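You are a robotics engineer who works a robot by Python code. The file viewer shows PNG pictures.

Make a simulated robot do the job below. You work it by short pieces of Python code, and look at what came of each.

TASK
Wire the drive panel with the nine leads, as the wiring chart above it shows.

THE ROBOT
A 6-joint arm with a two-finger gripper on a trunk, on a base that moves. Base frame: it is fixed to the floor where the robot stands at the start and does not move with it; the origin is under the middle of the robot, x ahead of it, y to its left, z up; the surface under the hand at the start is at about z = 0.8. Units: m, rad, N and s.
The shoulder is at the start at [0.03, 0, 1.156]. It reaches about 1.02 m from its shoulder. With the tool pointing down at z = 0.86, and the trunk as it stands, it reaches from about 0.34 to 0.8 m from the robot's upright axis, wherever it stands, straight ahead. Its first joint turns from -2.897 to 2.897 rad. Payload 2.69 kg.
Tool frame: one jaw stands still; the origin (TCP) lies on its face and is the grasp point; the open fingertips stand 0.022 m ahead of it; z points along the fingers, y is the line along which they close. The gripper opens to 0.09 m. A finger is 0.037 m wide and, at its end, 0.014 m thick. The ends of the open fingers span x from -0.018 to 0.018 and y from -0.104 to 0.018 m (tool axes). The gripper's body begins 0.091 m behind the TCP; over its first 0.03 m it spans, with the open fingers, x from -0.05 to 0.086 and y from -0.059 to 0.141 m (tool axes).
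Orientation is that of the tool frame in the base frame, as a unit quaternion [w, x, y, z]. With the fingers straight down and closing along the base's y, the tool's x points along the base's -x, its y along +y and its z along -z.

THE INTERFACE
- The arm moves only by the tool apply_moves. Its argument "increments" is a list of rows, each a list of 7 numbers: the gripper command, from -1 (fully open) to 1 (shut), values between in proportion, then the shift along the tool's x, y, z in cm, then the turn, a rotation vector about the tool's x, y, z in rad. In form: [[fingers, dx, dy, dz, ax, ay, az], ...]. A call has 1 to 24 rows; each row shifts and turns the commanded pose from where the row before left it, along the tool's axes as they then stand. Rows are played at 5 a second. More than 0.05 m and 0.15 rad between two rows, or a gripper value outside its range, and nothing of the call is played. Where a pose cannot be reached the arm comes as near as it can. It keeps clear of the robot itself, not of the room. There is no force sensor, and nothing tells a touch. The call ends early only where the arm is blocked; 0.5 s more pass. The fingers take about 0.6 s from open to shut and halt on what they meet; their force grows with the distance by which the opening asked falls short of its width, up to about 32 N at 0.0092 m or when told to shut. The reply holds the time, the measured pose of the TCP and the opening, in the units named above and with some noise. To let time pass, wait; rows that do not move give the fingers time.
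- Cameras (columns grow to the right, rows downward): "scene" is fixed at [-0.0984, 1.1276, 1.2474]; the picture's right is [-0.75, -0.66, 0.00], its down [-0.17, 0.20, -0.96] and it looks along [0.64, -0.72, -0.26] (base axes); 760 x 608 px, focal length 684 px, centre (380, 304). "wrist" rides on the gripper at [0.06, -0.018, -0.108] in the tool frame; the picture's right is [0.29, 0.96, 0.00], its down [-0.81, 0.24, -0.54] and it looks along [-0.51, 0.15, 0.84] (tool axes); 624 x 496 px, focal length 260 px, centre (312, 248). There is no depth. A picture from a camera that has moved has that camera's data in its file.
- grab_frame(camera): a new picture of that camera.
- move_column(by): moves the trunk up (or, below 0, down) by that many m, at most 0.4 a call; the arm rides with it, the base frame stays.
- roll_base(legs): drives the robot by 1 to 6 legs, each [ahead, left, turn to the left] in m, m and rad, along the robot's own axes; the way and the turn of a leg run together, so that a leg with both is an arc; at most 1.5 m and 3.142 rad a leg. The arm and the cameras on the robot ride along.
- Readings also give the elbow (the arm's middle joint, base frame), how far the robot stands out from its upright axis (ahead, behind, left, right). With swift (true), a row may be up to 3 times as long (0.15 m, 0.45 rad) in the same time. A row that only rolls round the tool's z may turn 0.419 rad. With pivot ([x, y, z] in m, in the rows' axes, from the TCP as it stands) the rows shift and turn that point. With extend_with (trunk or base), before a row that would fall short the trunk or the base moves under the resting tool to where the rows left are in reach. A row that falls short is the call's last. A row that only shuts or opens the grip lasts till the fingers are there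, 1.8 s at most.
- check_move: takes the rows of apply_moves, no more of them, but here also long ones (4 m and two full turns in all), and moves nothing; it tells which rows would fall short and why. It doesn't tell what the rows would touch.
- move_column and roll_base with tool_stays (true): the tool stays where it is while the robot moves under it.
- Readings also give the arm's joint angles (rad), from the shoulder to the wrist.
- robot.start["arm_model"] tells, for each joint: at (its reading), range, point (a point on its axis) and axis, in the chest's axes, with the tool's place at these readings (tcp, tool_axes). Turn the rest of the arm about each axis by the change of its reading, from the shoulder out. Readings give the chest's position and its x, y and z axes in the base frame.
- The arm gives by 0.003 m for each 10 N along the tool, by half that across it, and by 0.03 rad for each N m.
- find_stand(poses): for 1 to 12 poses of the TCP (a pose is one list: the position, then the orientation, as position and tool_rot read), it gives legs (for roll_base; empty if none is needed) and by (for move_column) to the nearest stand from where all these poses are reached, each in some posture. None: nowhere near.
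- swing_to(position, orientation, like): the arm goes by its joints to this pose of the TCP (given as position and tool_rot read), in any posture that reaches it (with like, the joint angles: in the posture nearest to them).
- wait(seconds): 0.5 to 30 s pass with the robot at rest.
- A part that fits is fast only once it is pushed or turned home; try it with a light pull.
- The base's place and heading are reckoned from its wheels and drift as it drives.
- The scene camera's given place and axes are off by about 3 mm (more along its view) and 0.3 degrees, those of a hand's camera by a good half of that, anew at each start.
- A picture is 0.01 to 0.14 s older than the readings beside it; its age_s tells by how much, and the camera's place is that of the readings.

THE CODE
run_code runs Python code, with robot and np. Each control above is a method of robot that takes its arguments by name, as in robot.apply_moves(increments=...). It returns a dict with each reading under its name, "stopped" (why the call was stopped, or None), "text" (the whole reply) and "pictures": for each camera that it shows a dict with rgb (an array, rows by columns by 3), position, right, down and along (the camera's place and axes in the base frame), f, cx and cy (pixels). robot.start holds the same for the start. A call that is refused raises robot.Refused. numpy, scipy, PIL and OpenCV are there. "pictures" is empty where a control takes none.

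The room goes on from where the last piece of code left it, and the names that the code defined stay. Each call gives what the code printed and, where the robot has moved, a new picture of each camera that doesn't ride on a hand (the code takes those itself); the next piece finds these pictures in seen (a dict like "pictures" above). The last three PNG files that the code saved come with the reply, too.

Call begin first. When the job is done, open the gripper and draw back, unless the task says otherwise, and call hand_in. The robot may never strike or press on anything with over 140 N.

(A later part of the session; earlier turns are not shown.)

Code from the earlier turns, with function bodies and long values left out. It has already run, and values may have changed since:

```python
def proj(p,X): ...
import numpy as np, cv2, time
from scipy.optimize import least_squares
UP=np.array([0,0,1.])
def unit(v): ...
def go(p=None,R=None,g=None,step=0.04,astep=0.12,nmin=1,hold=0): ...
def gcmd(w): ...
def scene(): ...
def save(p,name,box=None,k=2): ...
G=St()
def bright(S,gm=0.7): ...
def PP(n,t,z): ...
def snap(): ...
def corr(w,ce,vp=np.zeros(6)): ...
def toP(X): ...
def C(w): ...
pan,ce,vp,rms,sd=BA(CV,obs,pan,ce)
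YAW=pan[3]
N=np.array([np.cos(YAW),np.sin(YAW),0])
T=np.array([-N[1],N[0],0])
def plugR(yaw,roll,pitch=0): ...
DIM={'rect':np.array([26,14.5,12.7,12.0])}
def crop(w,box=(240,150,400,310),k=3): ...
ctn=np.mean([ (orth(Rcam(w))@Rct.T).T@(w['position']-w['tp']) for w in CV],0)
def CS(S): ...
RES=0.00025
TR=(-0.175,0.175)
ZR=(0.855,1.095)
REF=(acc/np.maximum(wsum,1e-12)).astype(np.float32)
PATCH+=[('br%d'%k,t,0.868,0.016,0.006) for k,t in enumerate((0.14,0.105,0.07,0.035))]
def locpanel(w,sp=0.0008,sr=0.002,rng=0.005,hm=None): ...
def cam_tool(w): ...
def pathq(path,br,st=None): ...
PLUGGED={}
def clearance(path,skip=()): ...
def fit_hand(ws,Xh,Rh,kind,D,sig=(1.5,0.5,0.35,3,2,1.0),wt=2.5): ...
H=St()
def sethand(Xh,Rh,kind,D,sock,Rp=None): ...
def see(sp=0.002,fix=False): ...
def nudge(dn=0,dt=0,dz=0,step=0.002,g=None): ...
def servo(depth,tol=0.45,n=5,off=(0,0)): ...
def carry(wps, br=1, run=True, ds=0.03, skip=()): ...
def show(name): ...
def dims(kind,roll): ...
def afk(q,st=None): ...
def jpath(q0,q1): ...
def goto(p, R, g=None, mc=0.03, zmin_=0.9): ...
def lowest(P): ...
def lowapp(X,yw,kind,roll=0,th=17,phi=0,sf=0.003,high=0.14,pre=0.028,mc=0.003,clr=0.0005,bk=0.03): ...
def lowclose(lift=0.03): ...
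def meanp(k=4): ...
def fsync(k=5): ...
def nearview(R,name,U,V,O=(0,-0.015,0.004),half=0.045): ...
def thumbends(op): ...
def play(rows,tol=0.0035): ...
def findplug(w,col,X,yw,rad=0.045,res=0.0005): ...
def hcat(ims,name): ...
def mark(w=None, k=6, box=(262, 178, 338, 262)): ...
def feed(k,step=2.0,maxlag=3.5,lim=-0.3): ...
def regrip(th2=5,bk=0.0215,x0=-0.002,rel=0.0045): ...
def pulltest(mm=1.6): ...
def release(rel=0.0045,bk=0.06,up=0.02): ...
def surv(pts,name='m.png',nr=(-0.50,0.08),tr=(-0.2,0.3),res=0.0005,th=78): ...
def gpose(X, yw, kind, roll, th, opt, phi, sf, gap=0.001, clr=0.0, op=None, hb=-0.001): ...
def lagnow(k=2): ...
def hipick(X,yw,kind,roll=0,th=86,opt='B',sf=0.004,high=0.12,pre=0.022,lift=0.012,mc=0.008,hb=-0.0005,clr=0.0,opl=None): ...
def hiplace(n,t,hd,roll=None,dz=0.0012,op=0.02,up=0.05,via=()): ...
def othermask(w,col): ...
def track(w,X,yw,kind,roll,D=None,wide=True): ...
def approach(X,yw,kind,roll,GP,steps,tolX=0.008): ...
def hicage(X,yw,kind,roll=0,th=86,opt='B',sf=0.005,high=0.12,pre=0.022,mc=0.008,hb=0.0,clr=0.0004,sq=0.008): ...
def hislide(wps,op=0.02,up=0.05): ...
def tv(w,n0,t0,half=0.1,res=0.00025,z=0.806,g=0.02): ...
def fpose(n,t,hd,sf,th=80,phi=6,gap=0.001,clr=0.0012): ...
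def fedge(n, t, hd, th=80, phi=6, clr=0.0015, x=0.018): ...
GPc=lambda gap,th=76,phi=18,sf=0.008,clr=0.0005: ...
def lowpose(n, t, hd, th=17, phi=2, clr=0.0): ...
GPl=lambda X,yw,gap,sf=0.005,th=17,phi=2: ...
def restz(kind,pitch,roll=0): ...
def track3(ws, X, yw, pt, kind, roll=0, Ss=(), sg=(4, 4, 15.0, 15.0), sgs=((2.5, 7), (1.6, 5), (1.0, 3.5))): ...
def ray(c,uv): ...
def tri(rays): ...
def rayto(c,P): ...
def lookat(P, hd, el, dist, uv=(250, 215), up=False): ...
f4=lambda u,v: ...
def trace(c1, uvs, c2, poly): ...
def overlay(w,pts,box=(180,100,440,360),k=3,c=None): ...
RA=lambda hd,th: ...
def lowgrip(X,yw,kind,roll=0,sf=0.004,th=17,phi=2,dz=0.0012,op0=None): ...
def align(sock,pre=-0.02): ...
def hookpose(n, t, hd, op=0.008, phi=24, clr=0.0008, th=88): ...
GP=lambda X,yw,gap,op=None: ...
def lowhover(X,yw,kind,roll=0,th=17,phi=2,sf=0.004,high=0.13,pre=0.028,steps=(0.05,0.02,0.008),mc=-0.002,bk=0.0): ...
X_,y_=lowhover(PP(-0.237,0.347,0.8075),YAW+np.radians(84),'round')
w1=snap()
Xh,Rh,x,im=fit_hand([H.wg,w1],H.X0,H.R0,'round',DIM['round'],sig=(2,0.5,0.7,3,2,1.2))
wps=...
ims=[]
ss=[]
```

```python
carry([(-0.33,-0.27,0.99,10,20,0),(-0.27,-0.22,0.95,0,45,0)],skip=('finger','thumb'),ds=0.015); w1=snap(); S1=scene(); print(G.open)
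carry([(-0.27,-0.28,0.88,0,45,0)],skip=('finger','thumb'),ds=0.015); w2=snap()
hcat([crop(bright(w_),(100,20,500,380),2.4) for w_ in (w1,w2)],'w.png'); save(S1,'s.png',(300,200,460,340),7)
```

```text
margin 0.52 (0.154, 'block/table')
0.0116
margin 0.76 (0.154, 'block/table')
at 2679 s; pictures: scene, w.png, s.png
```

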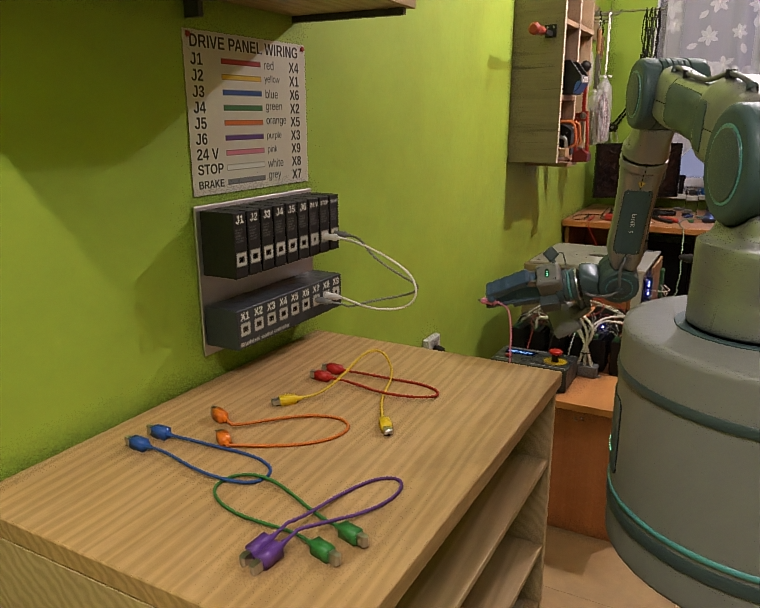

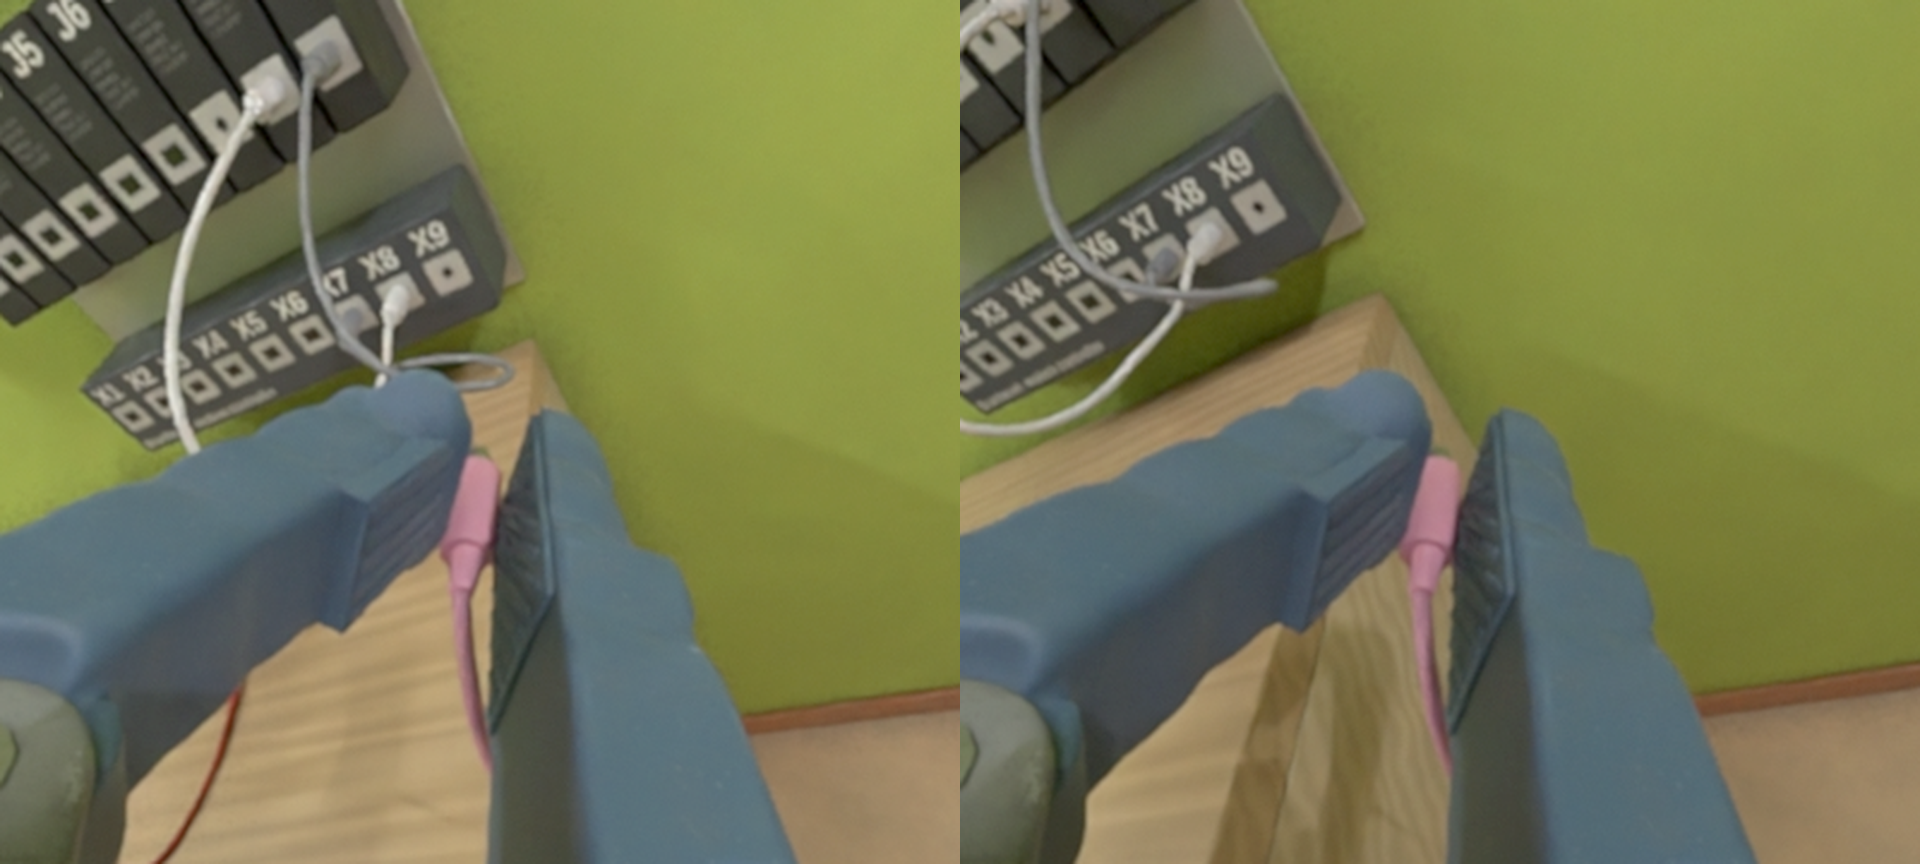

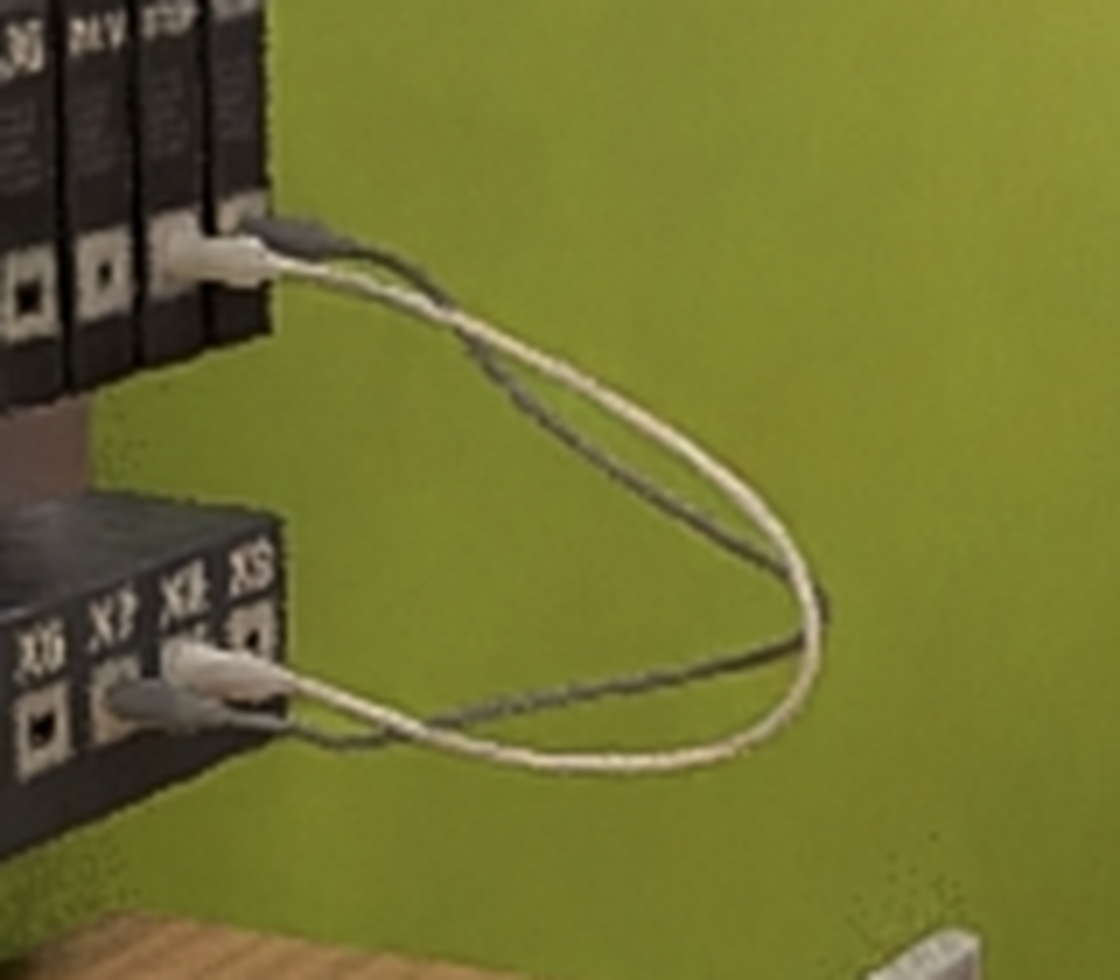

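```python
c1,c2,cs=C(w1),C(w2),CS(S1); g1=lambda u,v:(100+u/2.4,20+v/2.4); gs=lambda u,v:(300+u/7,200+v/7)
X,r=tri([ray(c1,g1(512,372)),ray(c2,g1(317,287)),ray(cs,gs(828,610))]); print('apex',toP(X),r)
print('upper'); trace(cs,[gs(*q) for q in ((400,265),(520,400),(600,462),(700,525),(780,570))],c2,[g1(u-960,v) for u,v in ((1030,0),(1033,130),(1045,200),(1075,250),(1120,280),(1180,295),(1240,297),(1277,287))])
print('lower'); trace(cs,[gs(*q) for q in ((340,742),(450,720),(600,690),(720,663),(800,640))],c1,[g1(u,v) for u,v in ((345,325),(360,355),(400,375),(450,387),(490,387),(512,375))]);
```

```text
apex [-0.1569 -0.2072  0.9042] [4.9, 6.9, 4.3]
upper
[-0.055  -0.1381  1.0098] [1.8, 1.8]
[-0.0974 -0.1315  0.9783] [0.0, 0.0]
[-0.1212 -0.1339  0.963 ] [0.2, 0.2]
[-0.1472 -0.1441  0.9458] [0.1, 0.1]
[-0.1641 -0.1603  0.9315] [0.1, 0.1]
lower
[-0.0578 -0.0981  0.8826] [0.0, 0.0]
[-0.0828 -0.1168  0.8877] [0.1, 0.1]
[-0.1154 -0.1451  0.8942] [0.1, 0.1]
[-0.1411 -0.1697  0.8995] [0.0, 0.0]
[-0.1574 -0.188   0.9041] [0.0, 0.0]
at 2679 s; pictures: none, as the robot has not moved
```

```python
carry([(-0.20,-0.30,0.865,0,45,0),(-0.05,-0.29,0.855,0,45,0)],skip=('finger','thumb'),ds=0.015); ss=[crop(scene(),(300,200,520,380),3)]
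carry([(-0.045,-0.21,0.86,0,45,0)],skip=('finger','thumb'),ds=0.008); ss.append(crop(scene(),(300,200,520,380),3))
carry([(-0.04,-0.155,0.885,0,45,0)],skip=('finger','thumb'),ds=0.006); ss.append(crop(scene(),(300,200,520,380),3)); hcat(ss,'s.png'); w=snap()
Xh,Rh,x,im=fit_hand([w],Xh,Rh,'round',DIM['round'],sig=(1,0.4,0.7,3,1.5,1.2)); print(x.round(1),(Xh*1000).round(1),Rh[:,0])
sethand(Xh,Rh,'round',DIM['round'],'X9',plugR(YAW,np.radians(45))); print(see(0.004,True)); hcat([crop(bright(w),(100,20,500,380),2.4)]+im,'w.png')
```

```text
margin 0.33 (0.1418, 'body/table')
margin 0.33 (0.0933, 'body/table')
margin 0.63 (0.0696, 'block/table')
[ 0.4 -0.2  0.2  0.1 -0.5 -0.2] [-5.4 -6.8 25.3] [ 0.3008 -0.0387  0.9529]
tip [-30.4 -11.6  -9.2] lag [ 0.1 -1.2 -0.4] rot [ 1. -7.  1.] k 7 rms 0.05 open 0.0110
at 2695 s; pictures: scene, s.png, w.png
```

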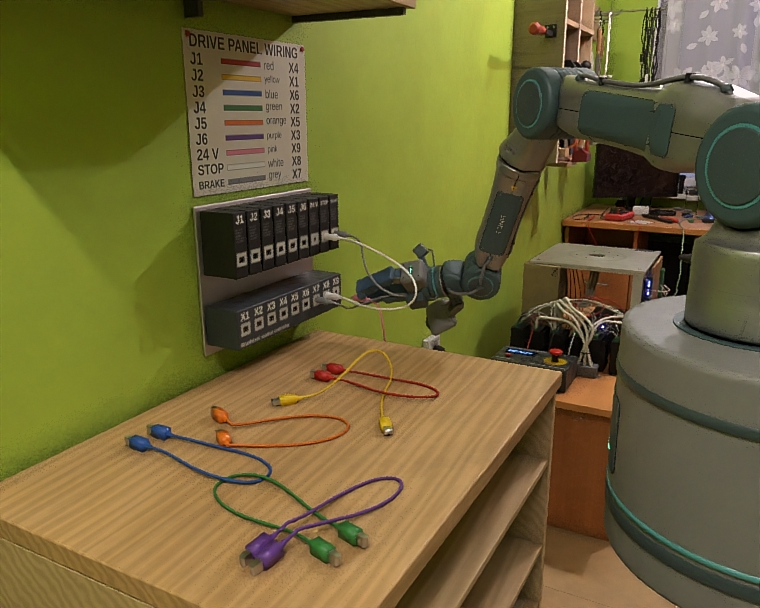

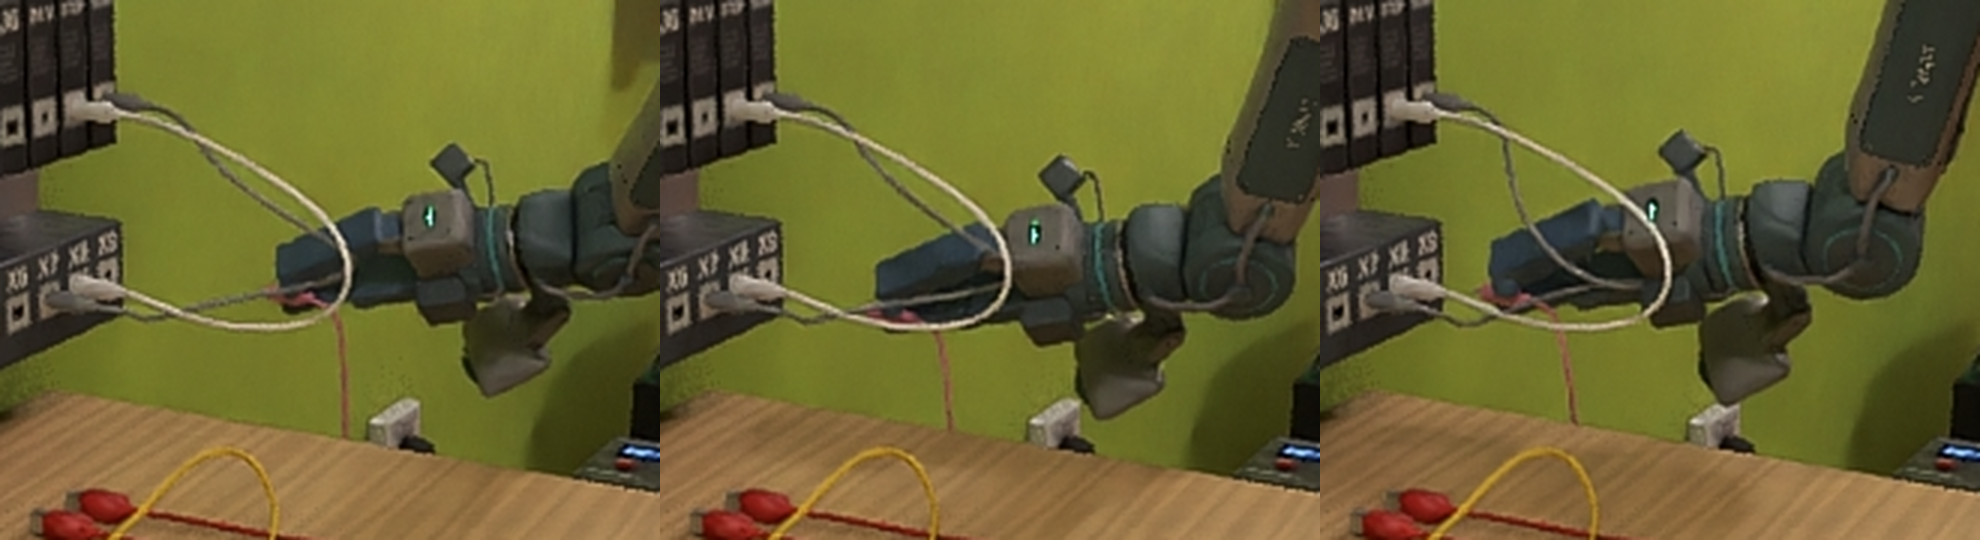

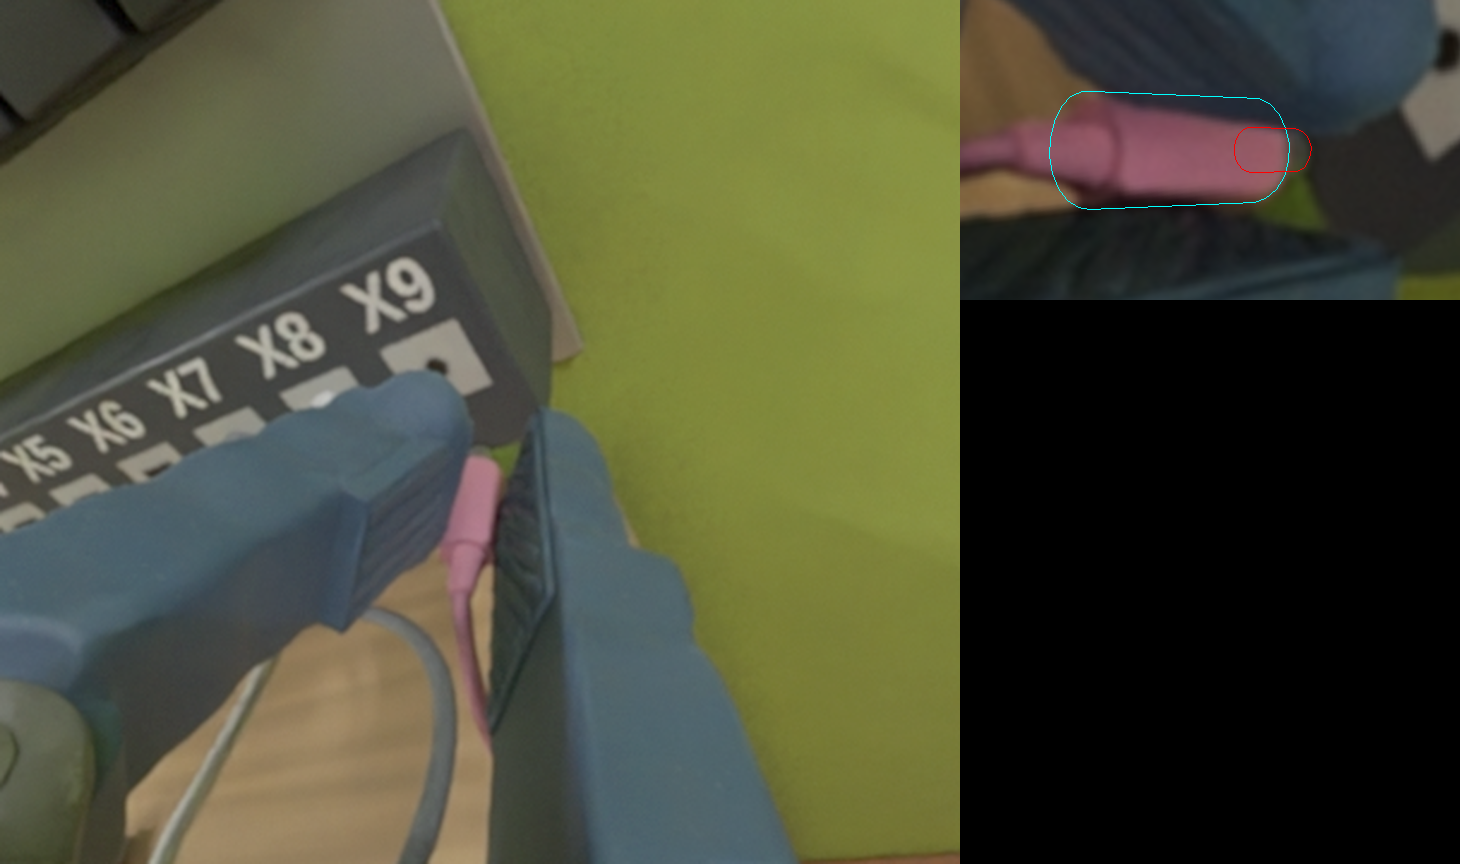

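```python
align('X9'); pre=[mark(k=4)]; G.push=True; H.lag0=H.lag.copy(); ims=[]; feed(6,maxlag=3.0,lim=2); hcat(pre+ims,'f.png')
```

```text
tip [-21.1   0.4   0.4] lag [-1.1 -0.8 -0.4] rot [ 1. -9. -1.] k 0 rms 9.00 open 0.0110
4 tip [-8.7  0.3 -0.5] lag [-1.3 -2.4  0.1] rot [ 0. -7. -1.] k 0 rms 9.00 open 0.0110
4 tip [-2.6 -0.8  0.6] lag [-0.5 -1.7  1.9] rot [ 1. -8. -1.] k 0 rms 9.00 open 0.0110
tip [-2.2  0.2 -1.2] lag [-2.1 -0.7  0.1] rot [ 2. -8.  1.] k 0 rms 9.00 open 0.0110 dlag [-1.6  0.9 -1.8] corner -8.1
tip [-2.   0.2 -1.2] lag [-4.  -0.8  0.2] rot [ 2. -7.  3.] k 0 rms 9.00 open 0.0110 dlag [-3.4  0.8 -1.7] corner -8.0
at 2705 s; pictures: scene, w.png, f.png
```

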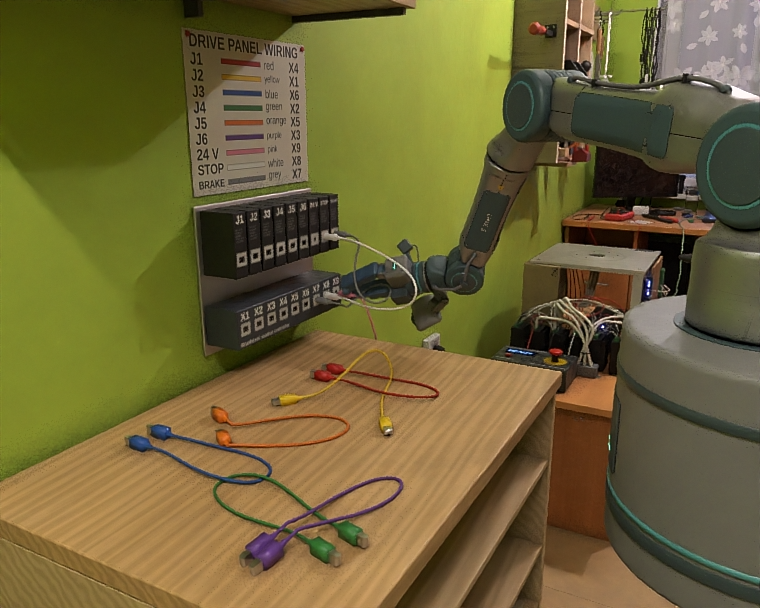

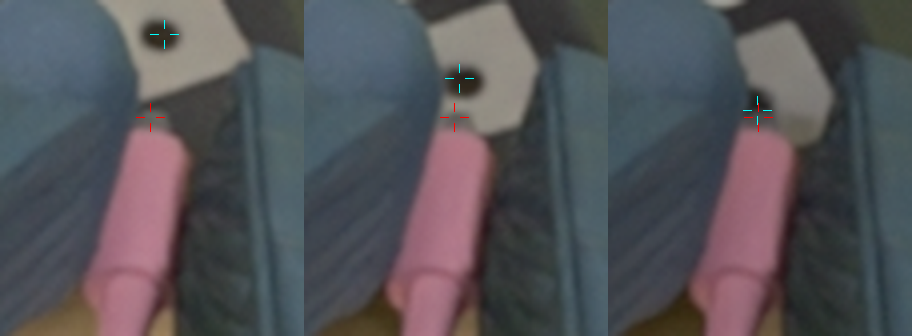

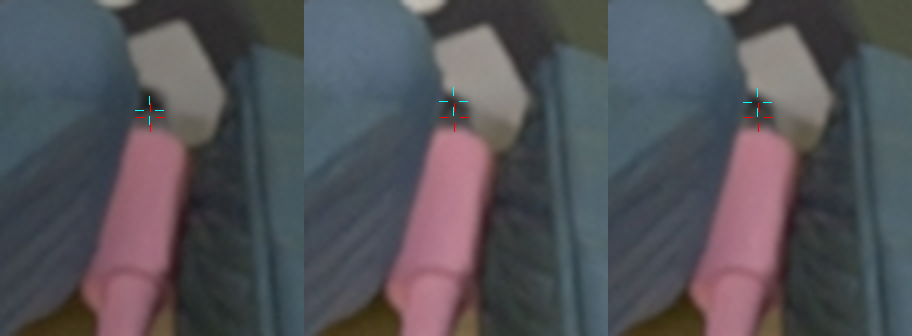

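```python
nudge(-8); G.push=False
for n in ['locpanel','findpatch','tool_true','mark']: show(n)
w=snap(); save(bright(w),'w.png',k=2); print(len(PATCH),[ (P[0] if isinstance(P,(tuple,list)) else P.keys()) for P in PATCH[:2]])
```

```text
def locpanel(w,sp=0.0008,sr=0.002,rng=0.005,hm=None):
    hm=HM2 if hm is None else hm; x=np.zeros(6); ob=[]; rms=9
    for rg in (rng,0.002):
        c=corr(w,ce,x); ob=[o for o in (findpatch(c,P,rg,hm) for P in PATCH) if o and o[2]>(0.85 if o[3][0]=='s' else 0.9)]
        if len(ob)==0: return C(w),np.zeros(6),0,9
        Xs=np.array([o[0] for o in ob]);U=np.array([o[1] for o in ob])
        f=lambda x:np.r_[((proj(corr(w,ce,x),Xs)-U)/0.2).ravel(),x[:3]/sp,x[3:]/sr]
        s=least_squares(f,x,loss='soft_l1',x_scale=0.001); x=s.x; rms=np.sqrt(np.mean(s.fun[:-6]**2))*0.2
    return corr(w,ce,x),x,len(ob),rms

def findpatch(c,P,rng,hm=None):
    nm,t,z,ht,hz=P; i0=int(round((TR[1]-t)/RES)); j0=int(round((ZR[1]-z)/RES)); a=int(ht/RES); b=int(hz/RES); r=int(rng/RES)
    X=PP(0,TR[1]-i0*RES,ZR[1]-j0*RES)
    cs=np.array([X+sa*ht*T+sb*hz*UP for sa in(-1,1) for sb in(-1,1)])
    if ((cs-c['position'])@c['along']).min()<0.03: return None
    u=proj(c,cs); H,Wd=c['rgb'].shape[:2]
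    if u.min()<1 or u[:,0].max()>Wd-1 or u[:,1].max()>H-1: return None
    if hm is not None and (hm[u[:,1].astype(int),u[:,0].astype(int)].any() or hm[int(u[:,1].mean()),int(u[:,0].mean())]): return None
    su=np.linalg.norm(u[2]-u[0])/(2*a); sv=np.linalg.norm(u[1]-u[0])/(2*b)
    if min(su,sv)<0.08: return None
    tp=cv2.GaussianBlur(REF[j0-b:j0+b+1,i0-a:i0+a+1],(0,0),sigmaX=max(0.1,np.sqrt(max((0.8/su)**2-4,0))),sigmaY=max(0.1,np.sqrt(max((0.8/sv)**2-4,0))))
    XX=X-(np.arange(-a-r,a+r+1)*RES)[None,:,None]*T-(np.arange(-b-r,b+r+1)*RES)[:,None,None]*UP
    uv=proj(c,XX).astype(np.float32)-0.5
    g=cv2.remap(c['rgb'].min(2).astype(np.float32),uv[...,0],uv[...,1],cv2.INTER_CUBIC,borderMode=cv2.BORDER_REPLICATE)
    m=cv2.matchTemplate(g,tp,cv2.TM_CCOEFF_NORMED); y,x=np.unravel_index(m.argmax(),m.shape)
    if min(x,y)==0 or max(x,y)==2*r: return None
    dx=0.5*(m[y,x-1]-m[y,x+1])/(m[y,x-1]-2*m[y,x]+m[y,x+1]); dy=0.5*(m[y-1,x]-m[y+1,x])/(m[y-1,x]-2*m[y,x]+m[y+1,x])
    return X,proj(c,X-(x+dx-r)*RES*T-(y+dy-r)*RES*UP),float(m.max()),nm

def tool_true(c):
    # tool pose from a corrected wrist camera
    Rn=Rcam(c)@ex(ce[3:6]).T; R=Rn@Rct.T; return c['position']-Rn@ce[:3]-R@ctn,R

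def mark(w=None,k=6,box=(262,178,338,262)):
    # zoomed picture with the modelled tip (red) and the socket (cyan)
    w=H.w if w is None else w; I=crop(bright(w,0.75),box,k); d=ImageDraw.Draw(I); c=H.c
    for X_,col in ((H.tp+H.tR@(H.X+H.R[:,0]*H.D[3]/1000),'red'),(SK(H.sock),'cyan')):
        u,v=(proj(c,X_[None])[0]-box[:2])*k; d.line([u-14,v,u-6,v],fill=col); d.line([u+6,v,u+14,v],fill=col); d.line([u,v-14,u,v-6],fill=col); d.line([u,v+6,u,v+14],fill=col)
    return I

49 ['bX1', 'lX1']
at 2706 s; pictures: scene, w.png
```

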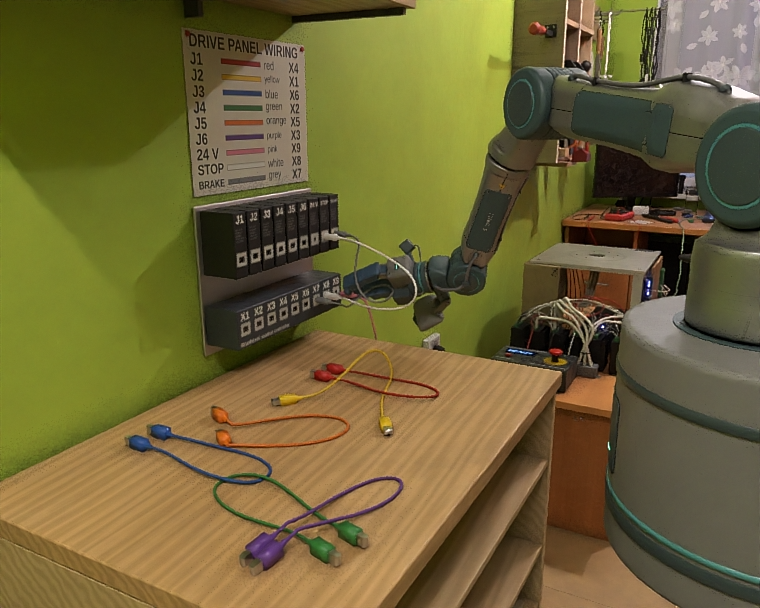

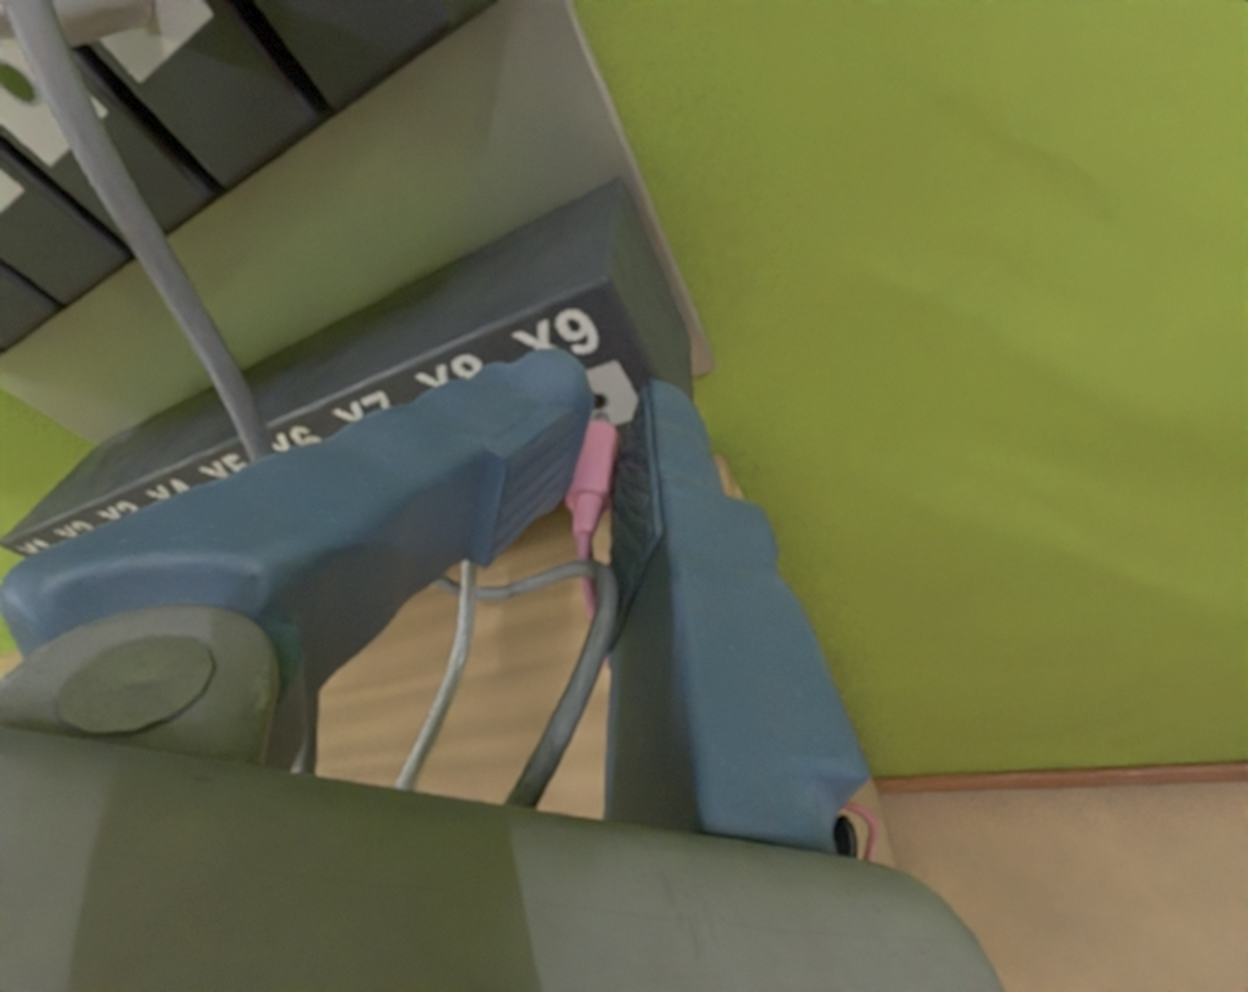

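```python
def plugmask(w,pad=0.002):
    m=np.zeros(w['rgb'].shape[:2],np.uint8)
    if getattr(H,'X',None) is None: return m>0
    c=cam_tool(w); D=H.D
    for a0,a1,r in ((-0.036,0,D[1]/2000+pad+(0.003 if H.kind=='rect' else 0)),(0,D[3]/1000,(0.007 if H.kind=='rect' else D[2]/2000)+pad*0.5)):
        P=np.array([H.X+H.R@[a,r*np.cos(q),r*np.sin(q)] for a in (a0,a1) for q in np.arange(0,6.28,0.5)]); cv2.fillConvexPoly(m,cv2.convexHull(proj(c,P).astype(np.int32)),1)
    return m>0
def findpatch2(c,P,rng,hm,fmin=0.3):
    nm,t,z,ht,hz=P; i0=int(round((TR[1]-t)/RES)); j0=int(round((ZR[1]-z)/RES)); a=int(ht/RES); b=int(hz/RES); r=int(rng/RES)
    X=PP(0,TR[1]-i0*RES,ZR[1]-j0*RES); cs=np.array([X+sa*ht*T+sb*hz*UP for sa in(-1,1) for sb in(-1,1)])
    if ((cs-c['position'])@c['along']).min()<0.03: return None
    u=proj(c,cs); su=np.linalg.norm(u[2]-u[0])/(2*a); sv=np.linalg.norm(u[1]-u[0])/(2*b)
    if min(su,sv)<0.1: return None
    XX=X-(np.arange(-a,a+1)*RES)[None,:,None]*T-(np.arange(-b,b+1)*RES)[:,None,None]*UP; uv=proj(c,XX).astype(np.float32)-0.5
    ok=cv2.remap((~hm).astype(np.uint8),uv[...,0],uv[...,1],cv2.INTER_NEAREST,borderValue=0)
    if ok.mean()<fmin: return None
    g=cv2.remap(c['rgb'].min(2).astype(np.float32),uv[...,0],uv[...,1],cv2.INTER_CUBIC,borderMode=cv2.BORDER_REPLICATE)
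    if g[ok>0].std()<10: return None
    Rp_=np.pad(REF,r+2,mode='edge') if not hasattr(G,'REFP') or G.REFP[0]!=r else G.REFP[1]; G.REFP=(r,Rp_)
    ref=cv2.GaussianBlur(Rp_[j0-b+2:j0+b+2*r+3,i0-a+2:i0+a+2*r+3],(0,0),sigmaX=max(0.1,np.sqrt(max((0.8/su)**2-4,0))),sigmaY=max(0.1,np.sqrt(max((0.8/sv)**2-4,0))))
    m=np.nan_to_num(cv2.matchTemplate(ref,g,cv2.TM_CCOEFF_NORMED,mask=ok.astype(np.float32)),nan=-1,posinf=-1,neginf=-1); y,x=np.unravel_index(m.argmax(),m.shape)
    if min(x,y)==0 or max(x,y)==2*r: return None
    cx=m[y,x-1]-2*m[y,x]+m[y,x+1]; cy=m[y-1,x]-2*m[y,x]+m[y+1,x]
    if max(cx,cy)>-2e-4: return None
    dx=0.5*(m[y,x-1]-m[y,x+1])/cx; dy=0.5*(m[y-1,x]-m[y+1,x])/cy
    v,uu=np.nonzero(ok); Xo=XX[int(v.mean()),int(uu.mean())]
    return Xo-(x+dx-r)*RES*T-(y+dy-r)*RES*UP,proj(c,Xo),float(m.max()),nm
_locpanel0=locpanel
def locpanel(w,sp=0.0008,sr=0.002,rng=0.005,hm=None):
    c,x,k,rms=_locpanel0(w,sp,sr,rng,hm)
    if k>=7 or hm is None: return c,x,k,rms
    rgb=w['rgb'].astype(float)+4; sat=(rgb.max(2)-rgb.min(2))/rgb.max(2)
    hm=cv2.dilate(((hm>0)|plugmask(w)|(cv2.blur(sat,(3,3))>0.5)).astype(np.uint8),np.ones((3,3),np.uint8))>0
    if k<3: x=np.zeros(6)
    for rg in (rng if k<3 else 0.002,0.0015):
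        c=corr(w,ce,x); ob=[o for o in (findpatch2(c,P,rg,hm) for P in PATCH) if o and o[2]>0.9]
        if len(ob)==0: return C(w),np.zeros(6),0,9
        Xs=np.array([o[0] for o in ob]);U=np.array([o[1] for o in ob])
        f=lambda x:np.r_[((proj(corr(w,ce,x),Xs)-U)/0.2).ravel(),x[:3]/sp,x[3:]/sr]
        s=least_squares(f,x,loss='cauchy',x_scale=0.001); x=s.x; rms=np.sqrt(np.median(s.fun[:-6]**2))*0.3
    H.ob=[(o[3],round(o[2],2)) for o in ob]
    return corr(w,ce,x),x,len(ob),rms
ims=[]
for i in range(3): print(see(),H.ob); ims.append(mark(k=5))
hcat(ims,'w.png')
```

```text
tip [-5.9 -0.9 -1. ] lag [ 0.2 -1.8  0.4] rot [ 1. -8. -0.] k 9 rms 0.06 open 0.0110 [('lX1', 0.94), ('lX2', 0.94), ('lX3', 0.95), ('lX4', 0.94), ('lX5', 0.97), ('lX7', 0.98), ('lX8', 0.99), ('bX9', 0.95), ('lX9', 0.99)]
tip [-5.9 -0.9 -1. ] lag [ 0.2 -1.8  0.4] rot [ 1. -8. -0.] k 9 rms 0.05 open 0.0110 [('lX1', 0.95), ('lX2', 0.94), ('lX3', 0.95), ('lX4', 0.93), ('lX5', 0.97), ('lX7', 0.98), ('lX8', 0.99), ('bX9', 0.95), ('lX9', 0.99)]
tip [-5.9 -0.8 -1. ] lag [ 0.2 -1.8  0.4] rot [ 1. -8. -0.] k 9 rms 0.06 open 0.0110 [('lX1', 0.95), ('lX2', 0.94), ('lX3', 0.95), ('lX4', 0.94), ('lX5', 0.97), ('lX7', 0.98), ('lX8', 0.99), ('bX9', 0.95), ('lX9', 0.99)]
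at 2706 s; pictures: w.png
```

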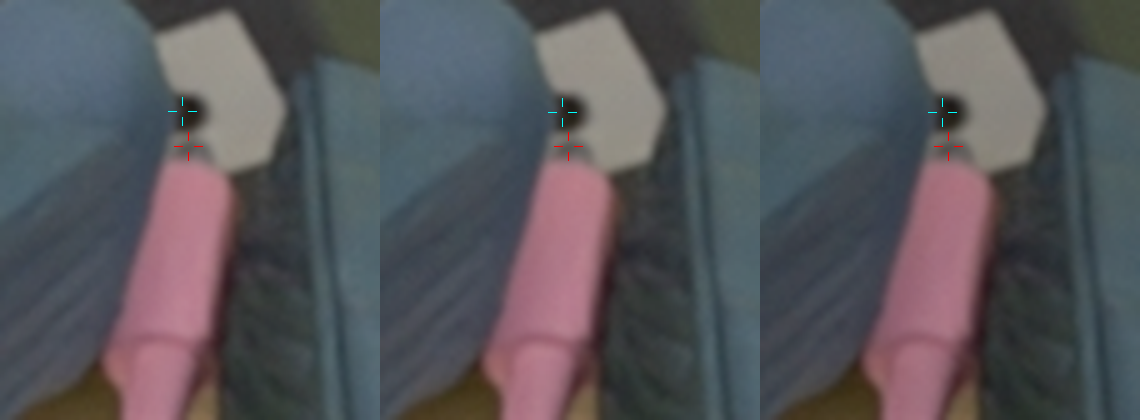

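```python
def tipshift(mm):
    # move the held plug's model along the camera's line of sight so that the tip comes mm further forward
    tip=H.X+H.R[:,0]*H.D[3]/1000; d=unit(tip-ctn); H.X=H.X+d*mm/1000/(d@H.R[:,0])
tipshift(1.0); servo(-3); pre=[mark(k=4)]; G.push=True; H.lag0=H.lag.copy(); ims=[]; feed(6,1.5,maxlag=3.0,lim=2); hcat(pre+ims,'f.png')
```

```text
2 tip [-3.5 -0.2 -0.4] lag [-0.  -2.1 -0.1] rot [  2. -10.  -0.] k 7 rms 0.08 open 0.0110
tip [-1.5 -0.  -0.2] lag [ 0.5 -1.9  0.1] rot [ 1. -9. -0.] k 3 rms 0.07 open 0.0110 dlag [0.5 0.2 0.2] corner -8.5
tip [-1.4 -0.4  0.6] lag [-1.  -2.2  0.9] rot [ 2. -9. -1.] k 1 rms 0.01 open 0.0114 dlag [-1.  -0.1  1. ] corner -8.5
tip [ 1.6  0.1 -0.1] lag [ 0.5 -1.8  0.1] rot [  1. -11.   1.] k 1 rms 0.00 open 0.0110 dlag [0.5 0.3 0.2] corner -5.4
tip [ 2.2  0.4 -0.4] lag [-0.3 -1.6 -0. ] rot [ 1. -8.  5.] k 1 rms 0.01 open 0.0110 dlag [-0.3  0.5  0.1] corner -4.7
tip [ 1.9 -0.   0.2] lag [-2.1 -2.   0.5] rot [ 0. -9.  4.] k 1 rms 0.01 open 0.0110 dlag [-2.1  0.1  0.6] corner -5.0
tip [2.3 0.  0.1] lag [-3.2 -2.   0.5] rot [ 0. -9.  4.] k 1 rms 0.01 open 0.0110 dlag [-3.2  0.1  0.6] corner -4.6
at 2714 s; pictures: scene, f.png
```

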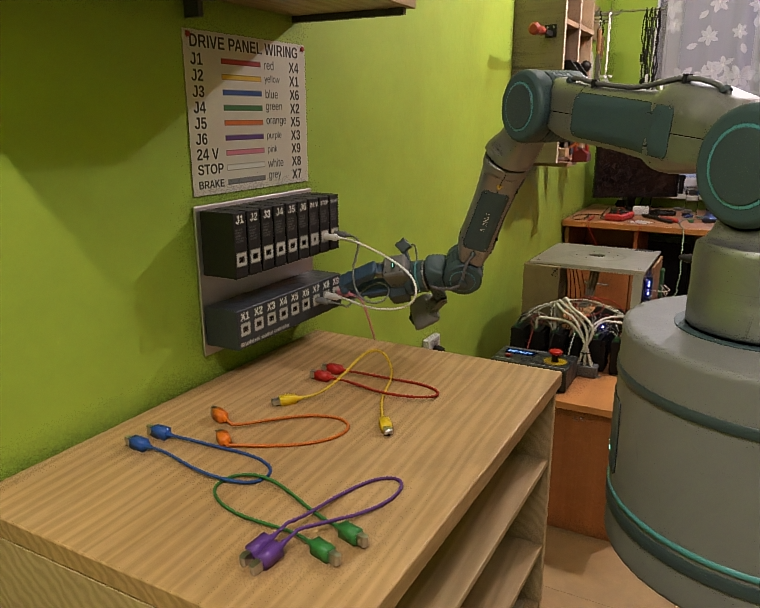

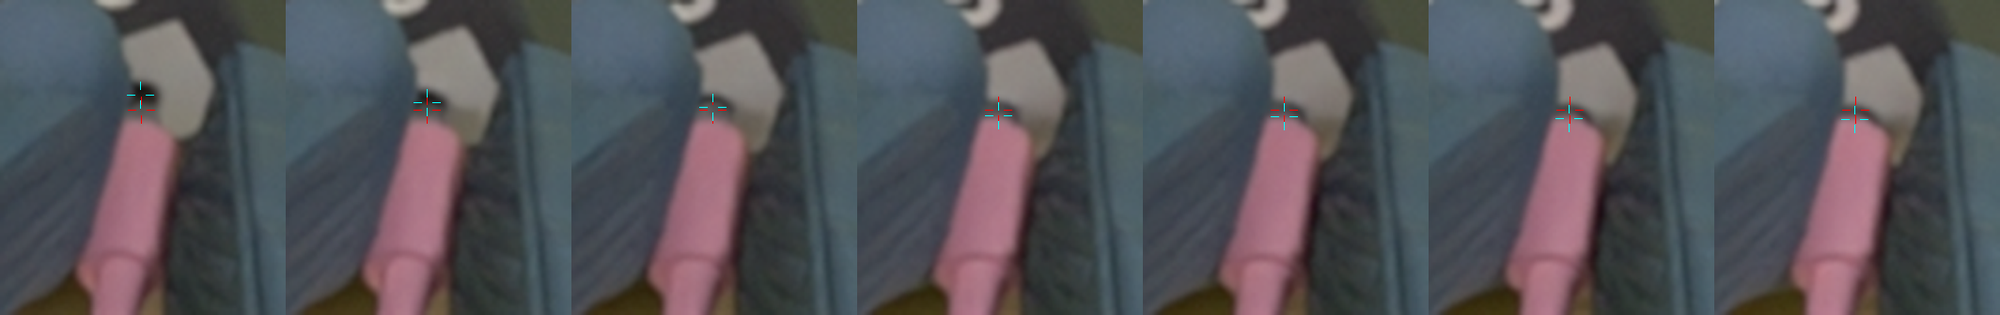

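```python
ims=[]; feed(10,1.3,maxlag=7.0,lim=3.5); hcat(ims[::2]+ims[-1:],'w.png')
```

```text
tip [3.1 0.  0.1] lag [-3.6 -2.   0.5] rot [-0. -6.  6.] k 1 rms 0.00 open 0.0110 dlag [-3.6  0.1  0.6] corner -3.7
tip [3.3 0.  0.1] lag [-4.8 -2.   0.5] rot [-0. -6.  6.] k 1 rms 0.00 open 0.0110 dlag [-4.7  0.1  0.6] corner -3.5
tip [5.  0.  0.2] lag [-4.4 -2.1  0.6] rot [ 2. -6.  8.] k 1 rms 0.00 open 0.0110 dlag [-4.4 -0.   0.7] corner -1.8
tip [ 7.3 -0.   0.7] lag [-3.4 -2.   1.1] rot [ 1. -8.  5.] k 0 rms 9.00 open 0.0110 dlag [-3.4  0.1  1.2] corner 0.4
tip [ 7.4 -0.   0.7] lag [-4.6 -2.   1.1] rot [ 1. -8.  4.] k 0 rms 9.00 open 0.0110 dlag [-4.5  0.1  1.2] corner 0.5
tip [ 7.5 -0.   0.8] lag [-5.8 -2.   1.1] rot [ 1. -8.  3.] k 0 rms 9.00 open 0.0110 dlag [-5.8  0.1  1.2] corner 0.6
tip [ 7.5 -0.   0.8] lag [-7.1 -2.   1.1] rot [ 2. -9.  3.] k 0 rms 9.00 open 0.0110 dlag [-7.1  0.1  1.2] corner 0.5
at 2717 s; pictures: scene, w.png
```

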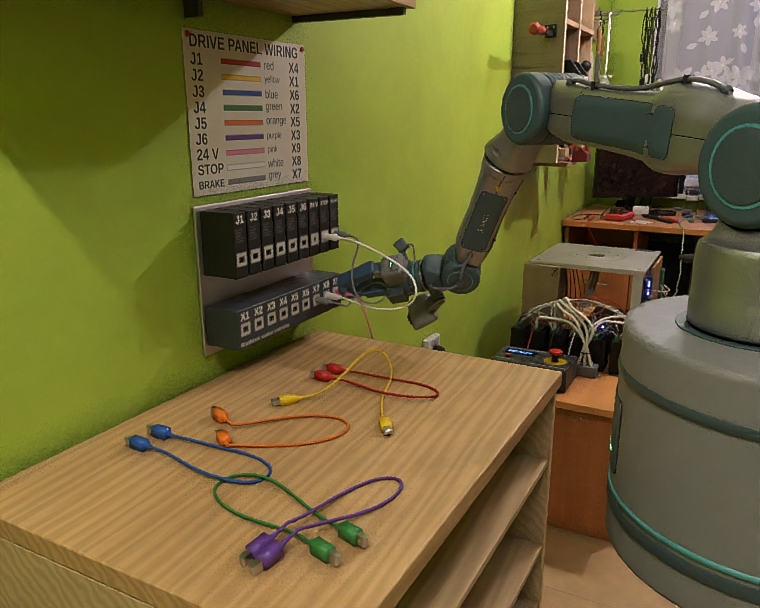

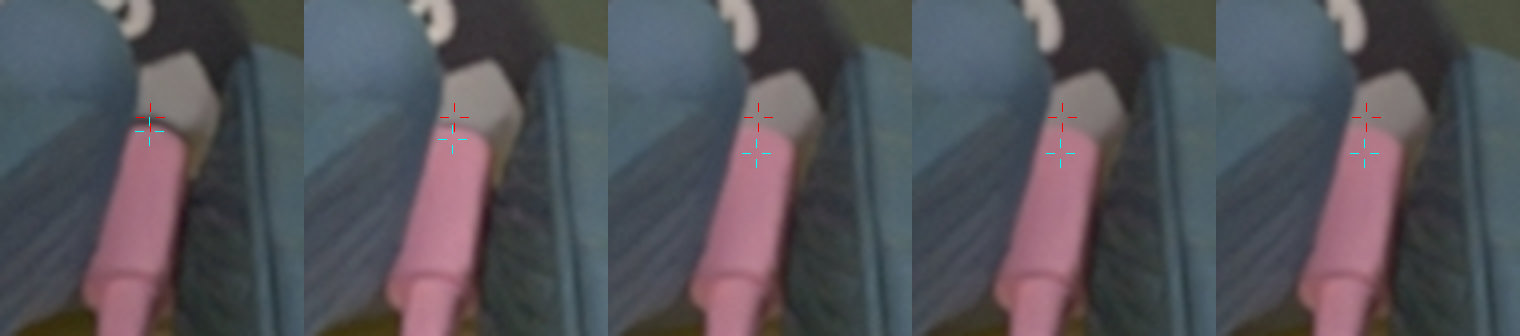

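```python
nudge(-5.5); print(see()); regrip(th2=9,x0=-0.005,bk=0.022); ims=[crop(bright(H.wrel),(265,185,345,275),4),mark(k=4)]
H.lag0=H.lag.copy(); feed(7,1.5,maxlag=7.0,lim=3); hcat(ims[:2]+ims[-3:],'w.png')
```

```text
tip [ 7.9  0.3 -0.1] lag [-1.3 -1.7  0.3] rot [ 1. -7.  3.] k 1 rms 0.00 open 0.0110
before closing tip [ 7.1 -0.2  0.8] lag [-0.9 -2.2  1.1] rot [-2. -4. -5.] k 1 rms 0.00 open 0.0166
closed 0.0119 0.0112 tip [ 6.9 -0.1  0.3] lag [-1.  -2.2  0.7] rot [-2.  1. -3.] k 1 rms 0.00 open 0.0112 corner -3.5
tip [ 6.9 -0.1  0.4] lag [-2.6 -2.3  0.8] rot [-2.  1. -2.] k 1 rms 0.00 open 0.0112 dlag [-1.5 -0.   0.1] corner -3.5
tip [ 6.9 -0.1  0.4] lag [-4.  -2.3  0.8] rot [-1.  1. -1.] k 1 rms 0.00 open 0.0112 dlag [-3.  -0.1  0.1] corner -3.4
tip [7.9 0.  0.3] lag [-4.5 -2.3  0.7] rot [1. 1. 2.] k 1 rms 0.00 open 0.0112 dlag [-3.5 -0.1 -0. ] corner -2.4
tip [7.9 0.  0.3] lag [-6.  -2.3  0.7] rot [2. 2. 3.] k 1 rms 0.00 open 0.0112 dlag [-5.  -0.1 -0. ] corner -2.4
tip [ 7.7 -0.1  0.4] lag [-7.7 -2.4  0.8] rot [3. 2. 3.] k 1 rms 0.01 open 0.0112 dlag [-6.6 -0.2  0.1] corner -2.5
tip [ 7.7 -0.1  0.4] lag [-9.2 -2.4  0.8] rot [3. 1. 4.] k 1 rms 0.01 open 0.0112 dlag [-8.1 -0.2  0.1] corner -2.5
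at 2734 s; pictures: scene, w.png
```

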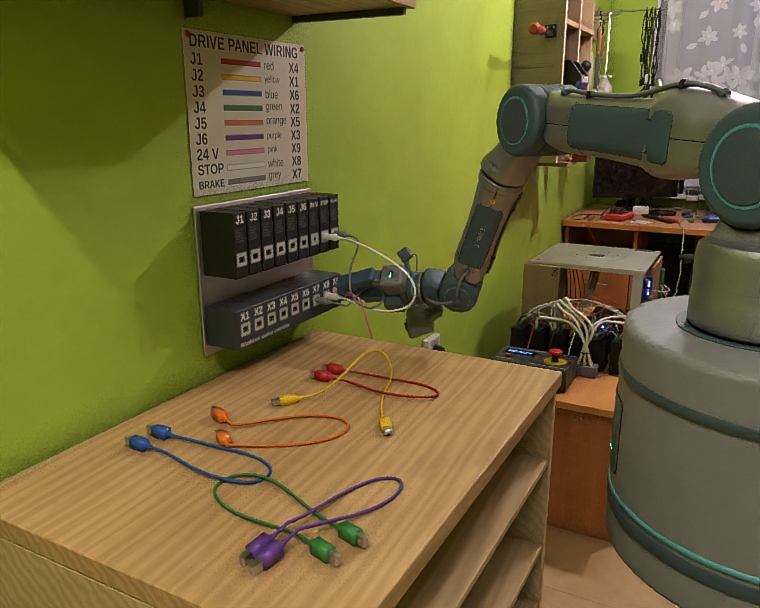

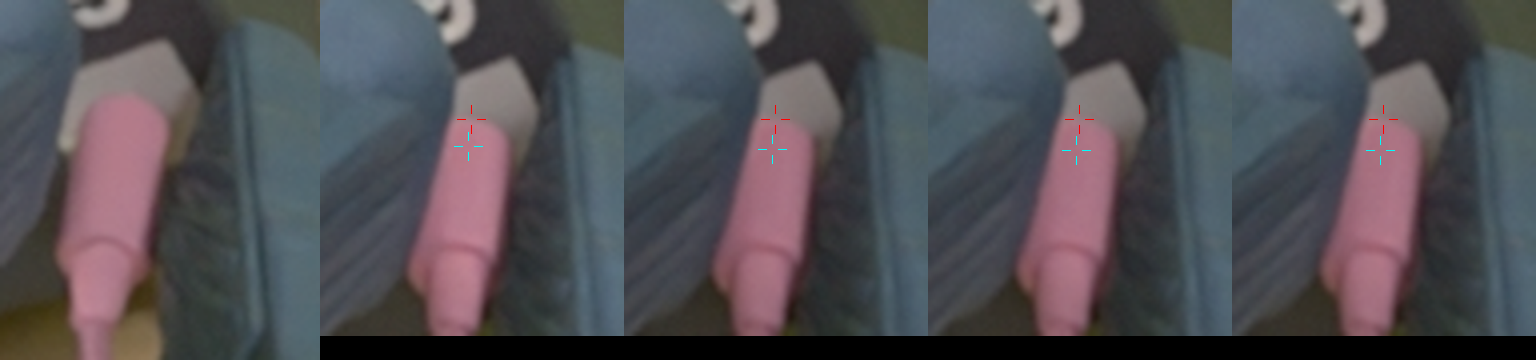

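```python
s=pulltest(); print(s)
if s<1.0:
    release(bk=0.045,up=0.005); go(G.cp-T*0.05-N*0.02,step=0.01); ss=[crop(scene(),(300,200,520,380),4)]; go(G.cp-T*0.08-N*0.02,step=0.015); go(G.cp-N*0.12+UP*0.04,step=0.02); w=snap(); hcat([crop(bright(H.wend),(230,160,390,320),4),crop(bright(w),(100,50,520,450),1.6)],'w.png')
    ss.append(crop(scene(),(300,200,520,380),4)); hcat(ss,'s.png')
print(PLUGGED)
```

```text
home 7.7, unloaded 8.3, pulled 7.6 dlag [1.4 0.1 0.4]
again home 9.1
0.12401755130634307
{'X8': 'white', 'J8': 'white', 'X7': 'grey', 'J9': 'grey', 'X9': 'pink'}
at 2756 s; pictures: scene, w.png, s.png
```

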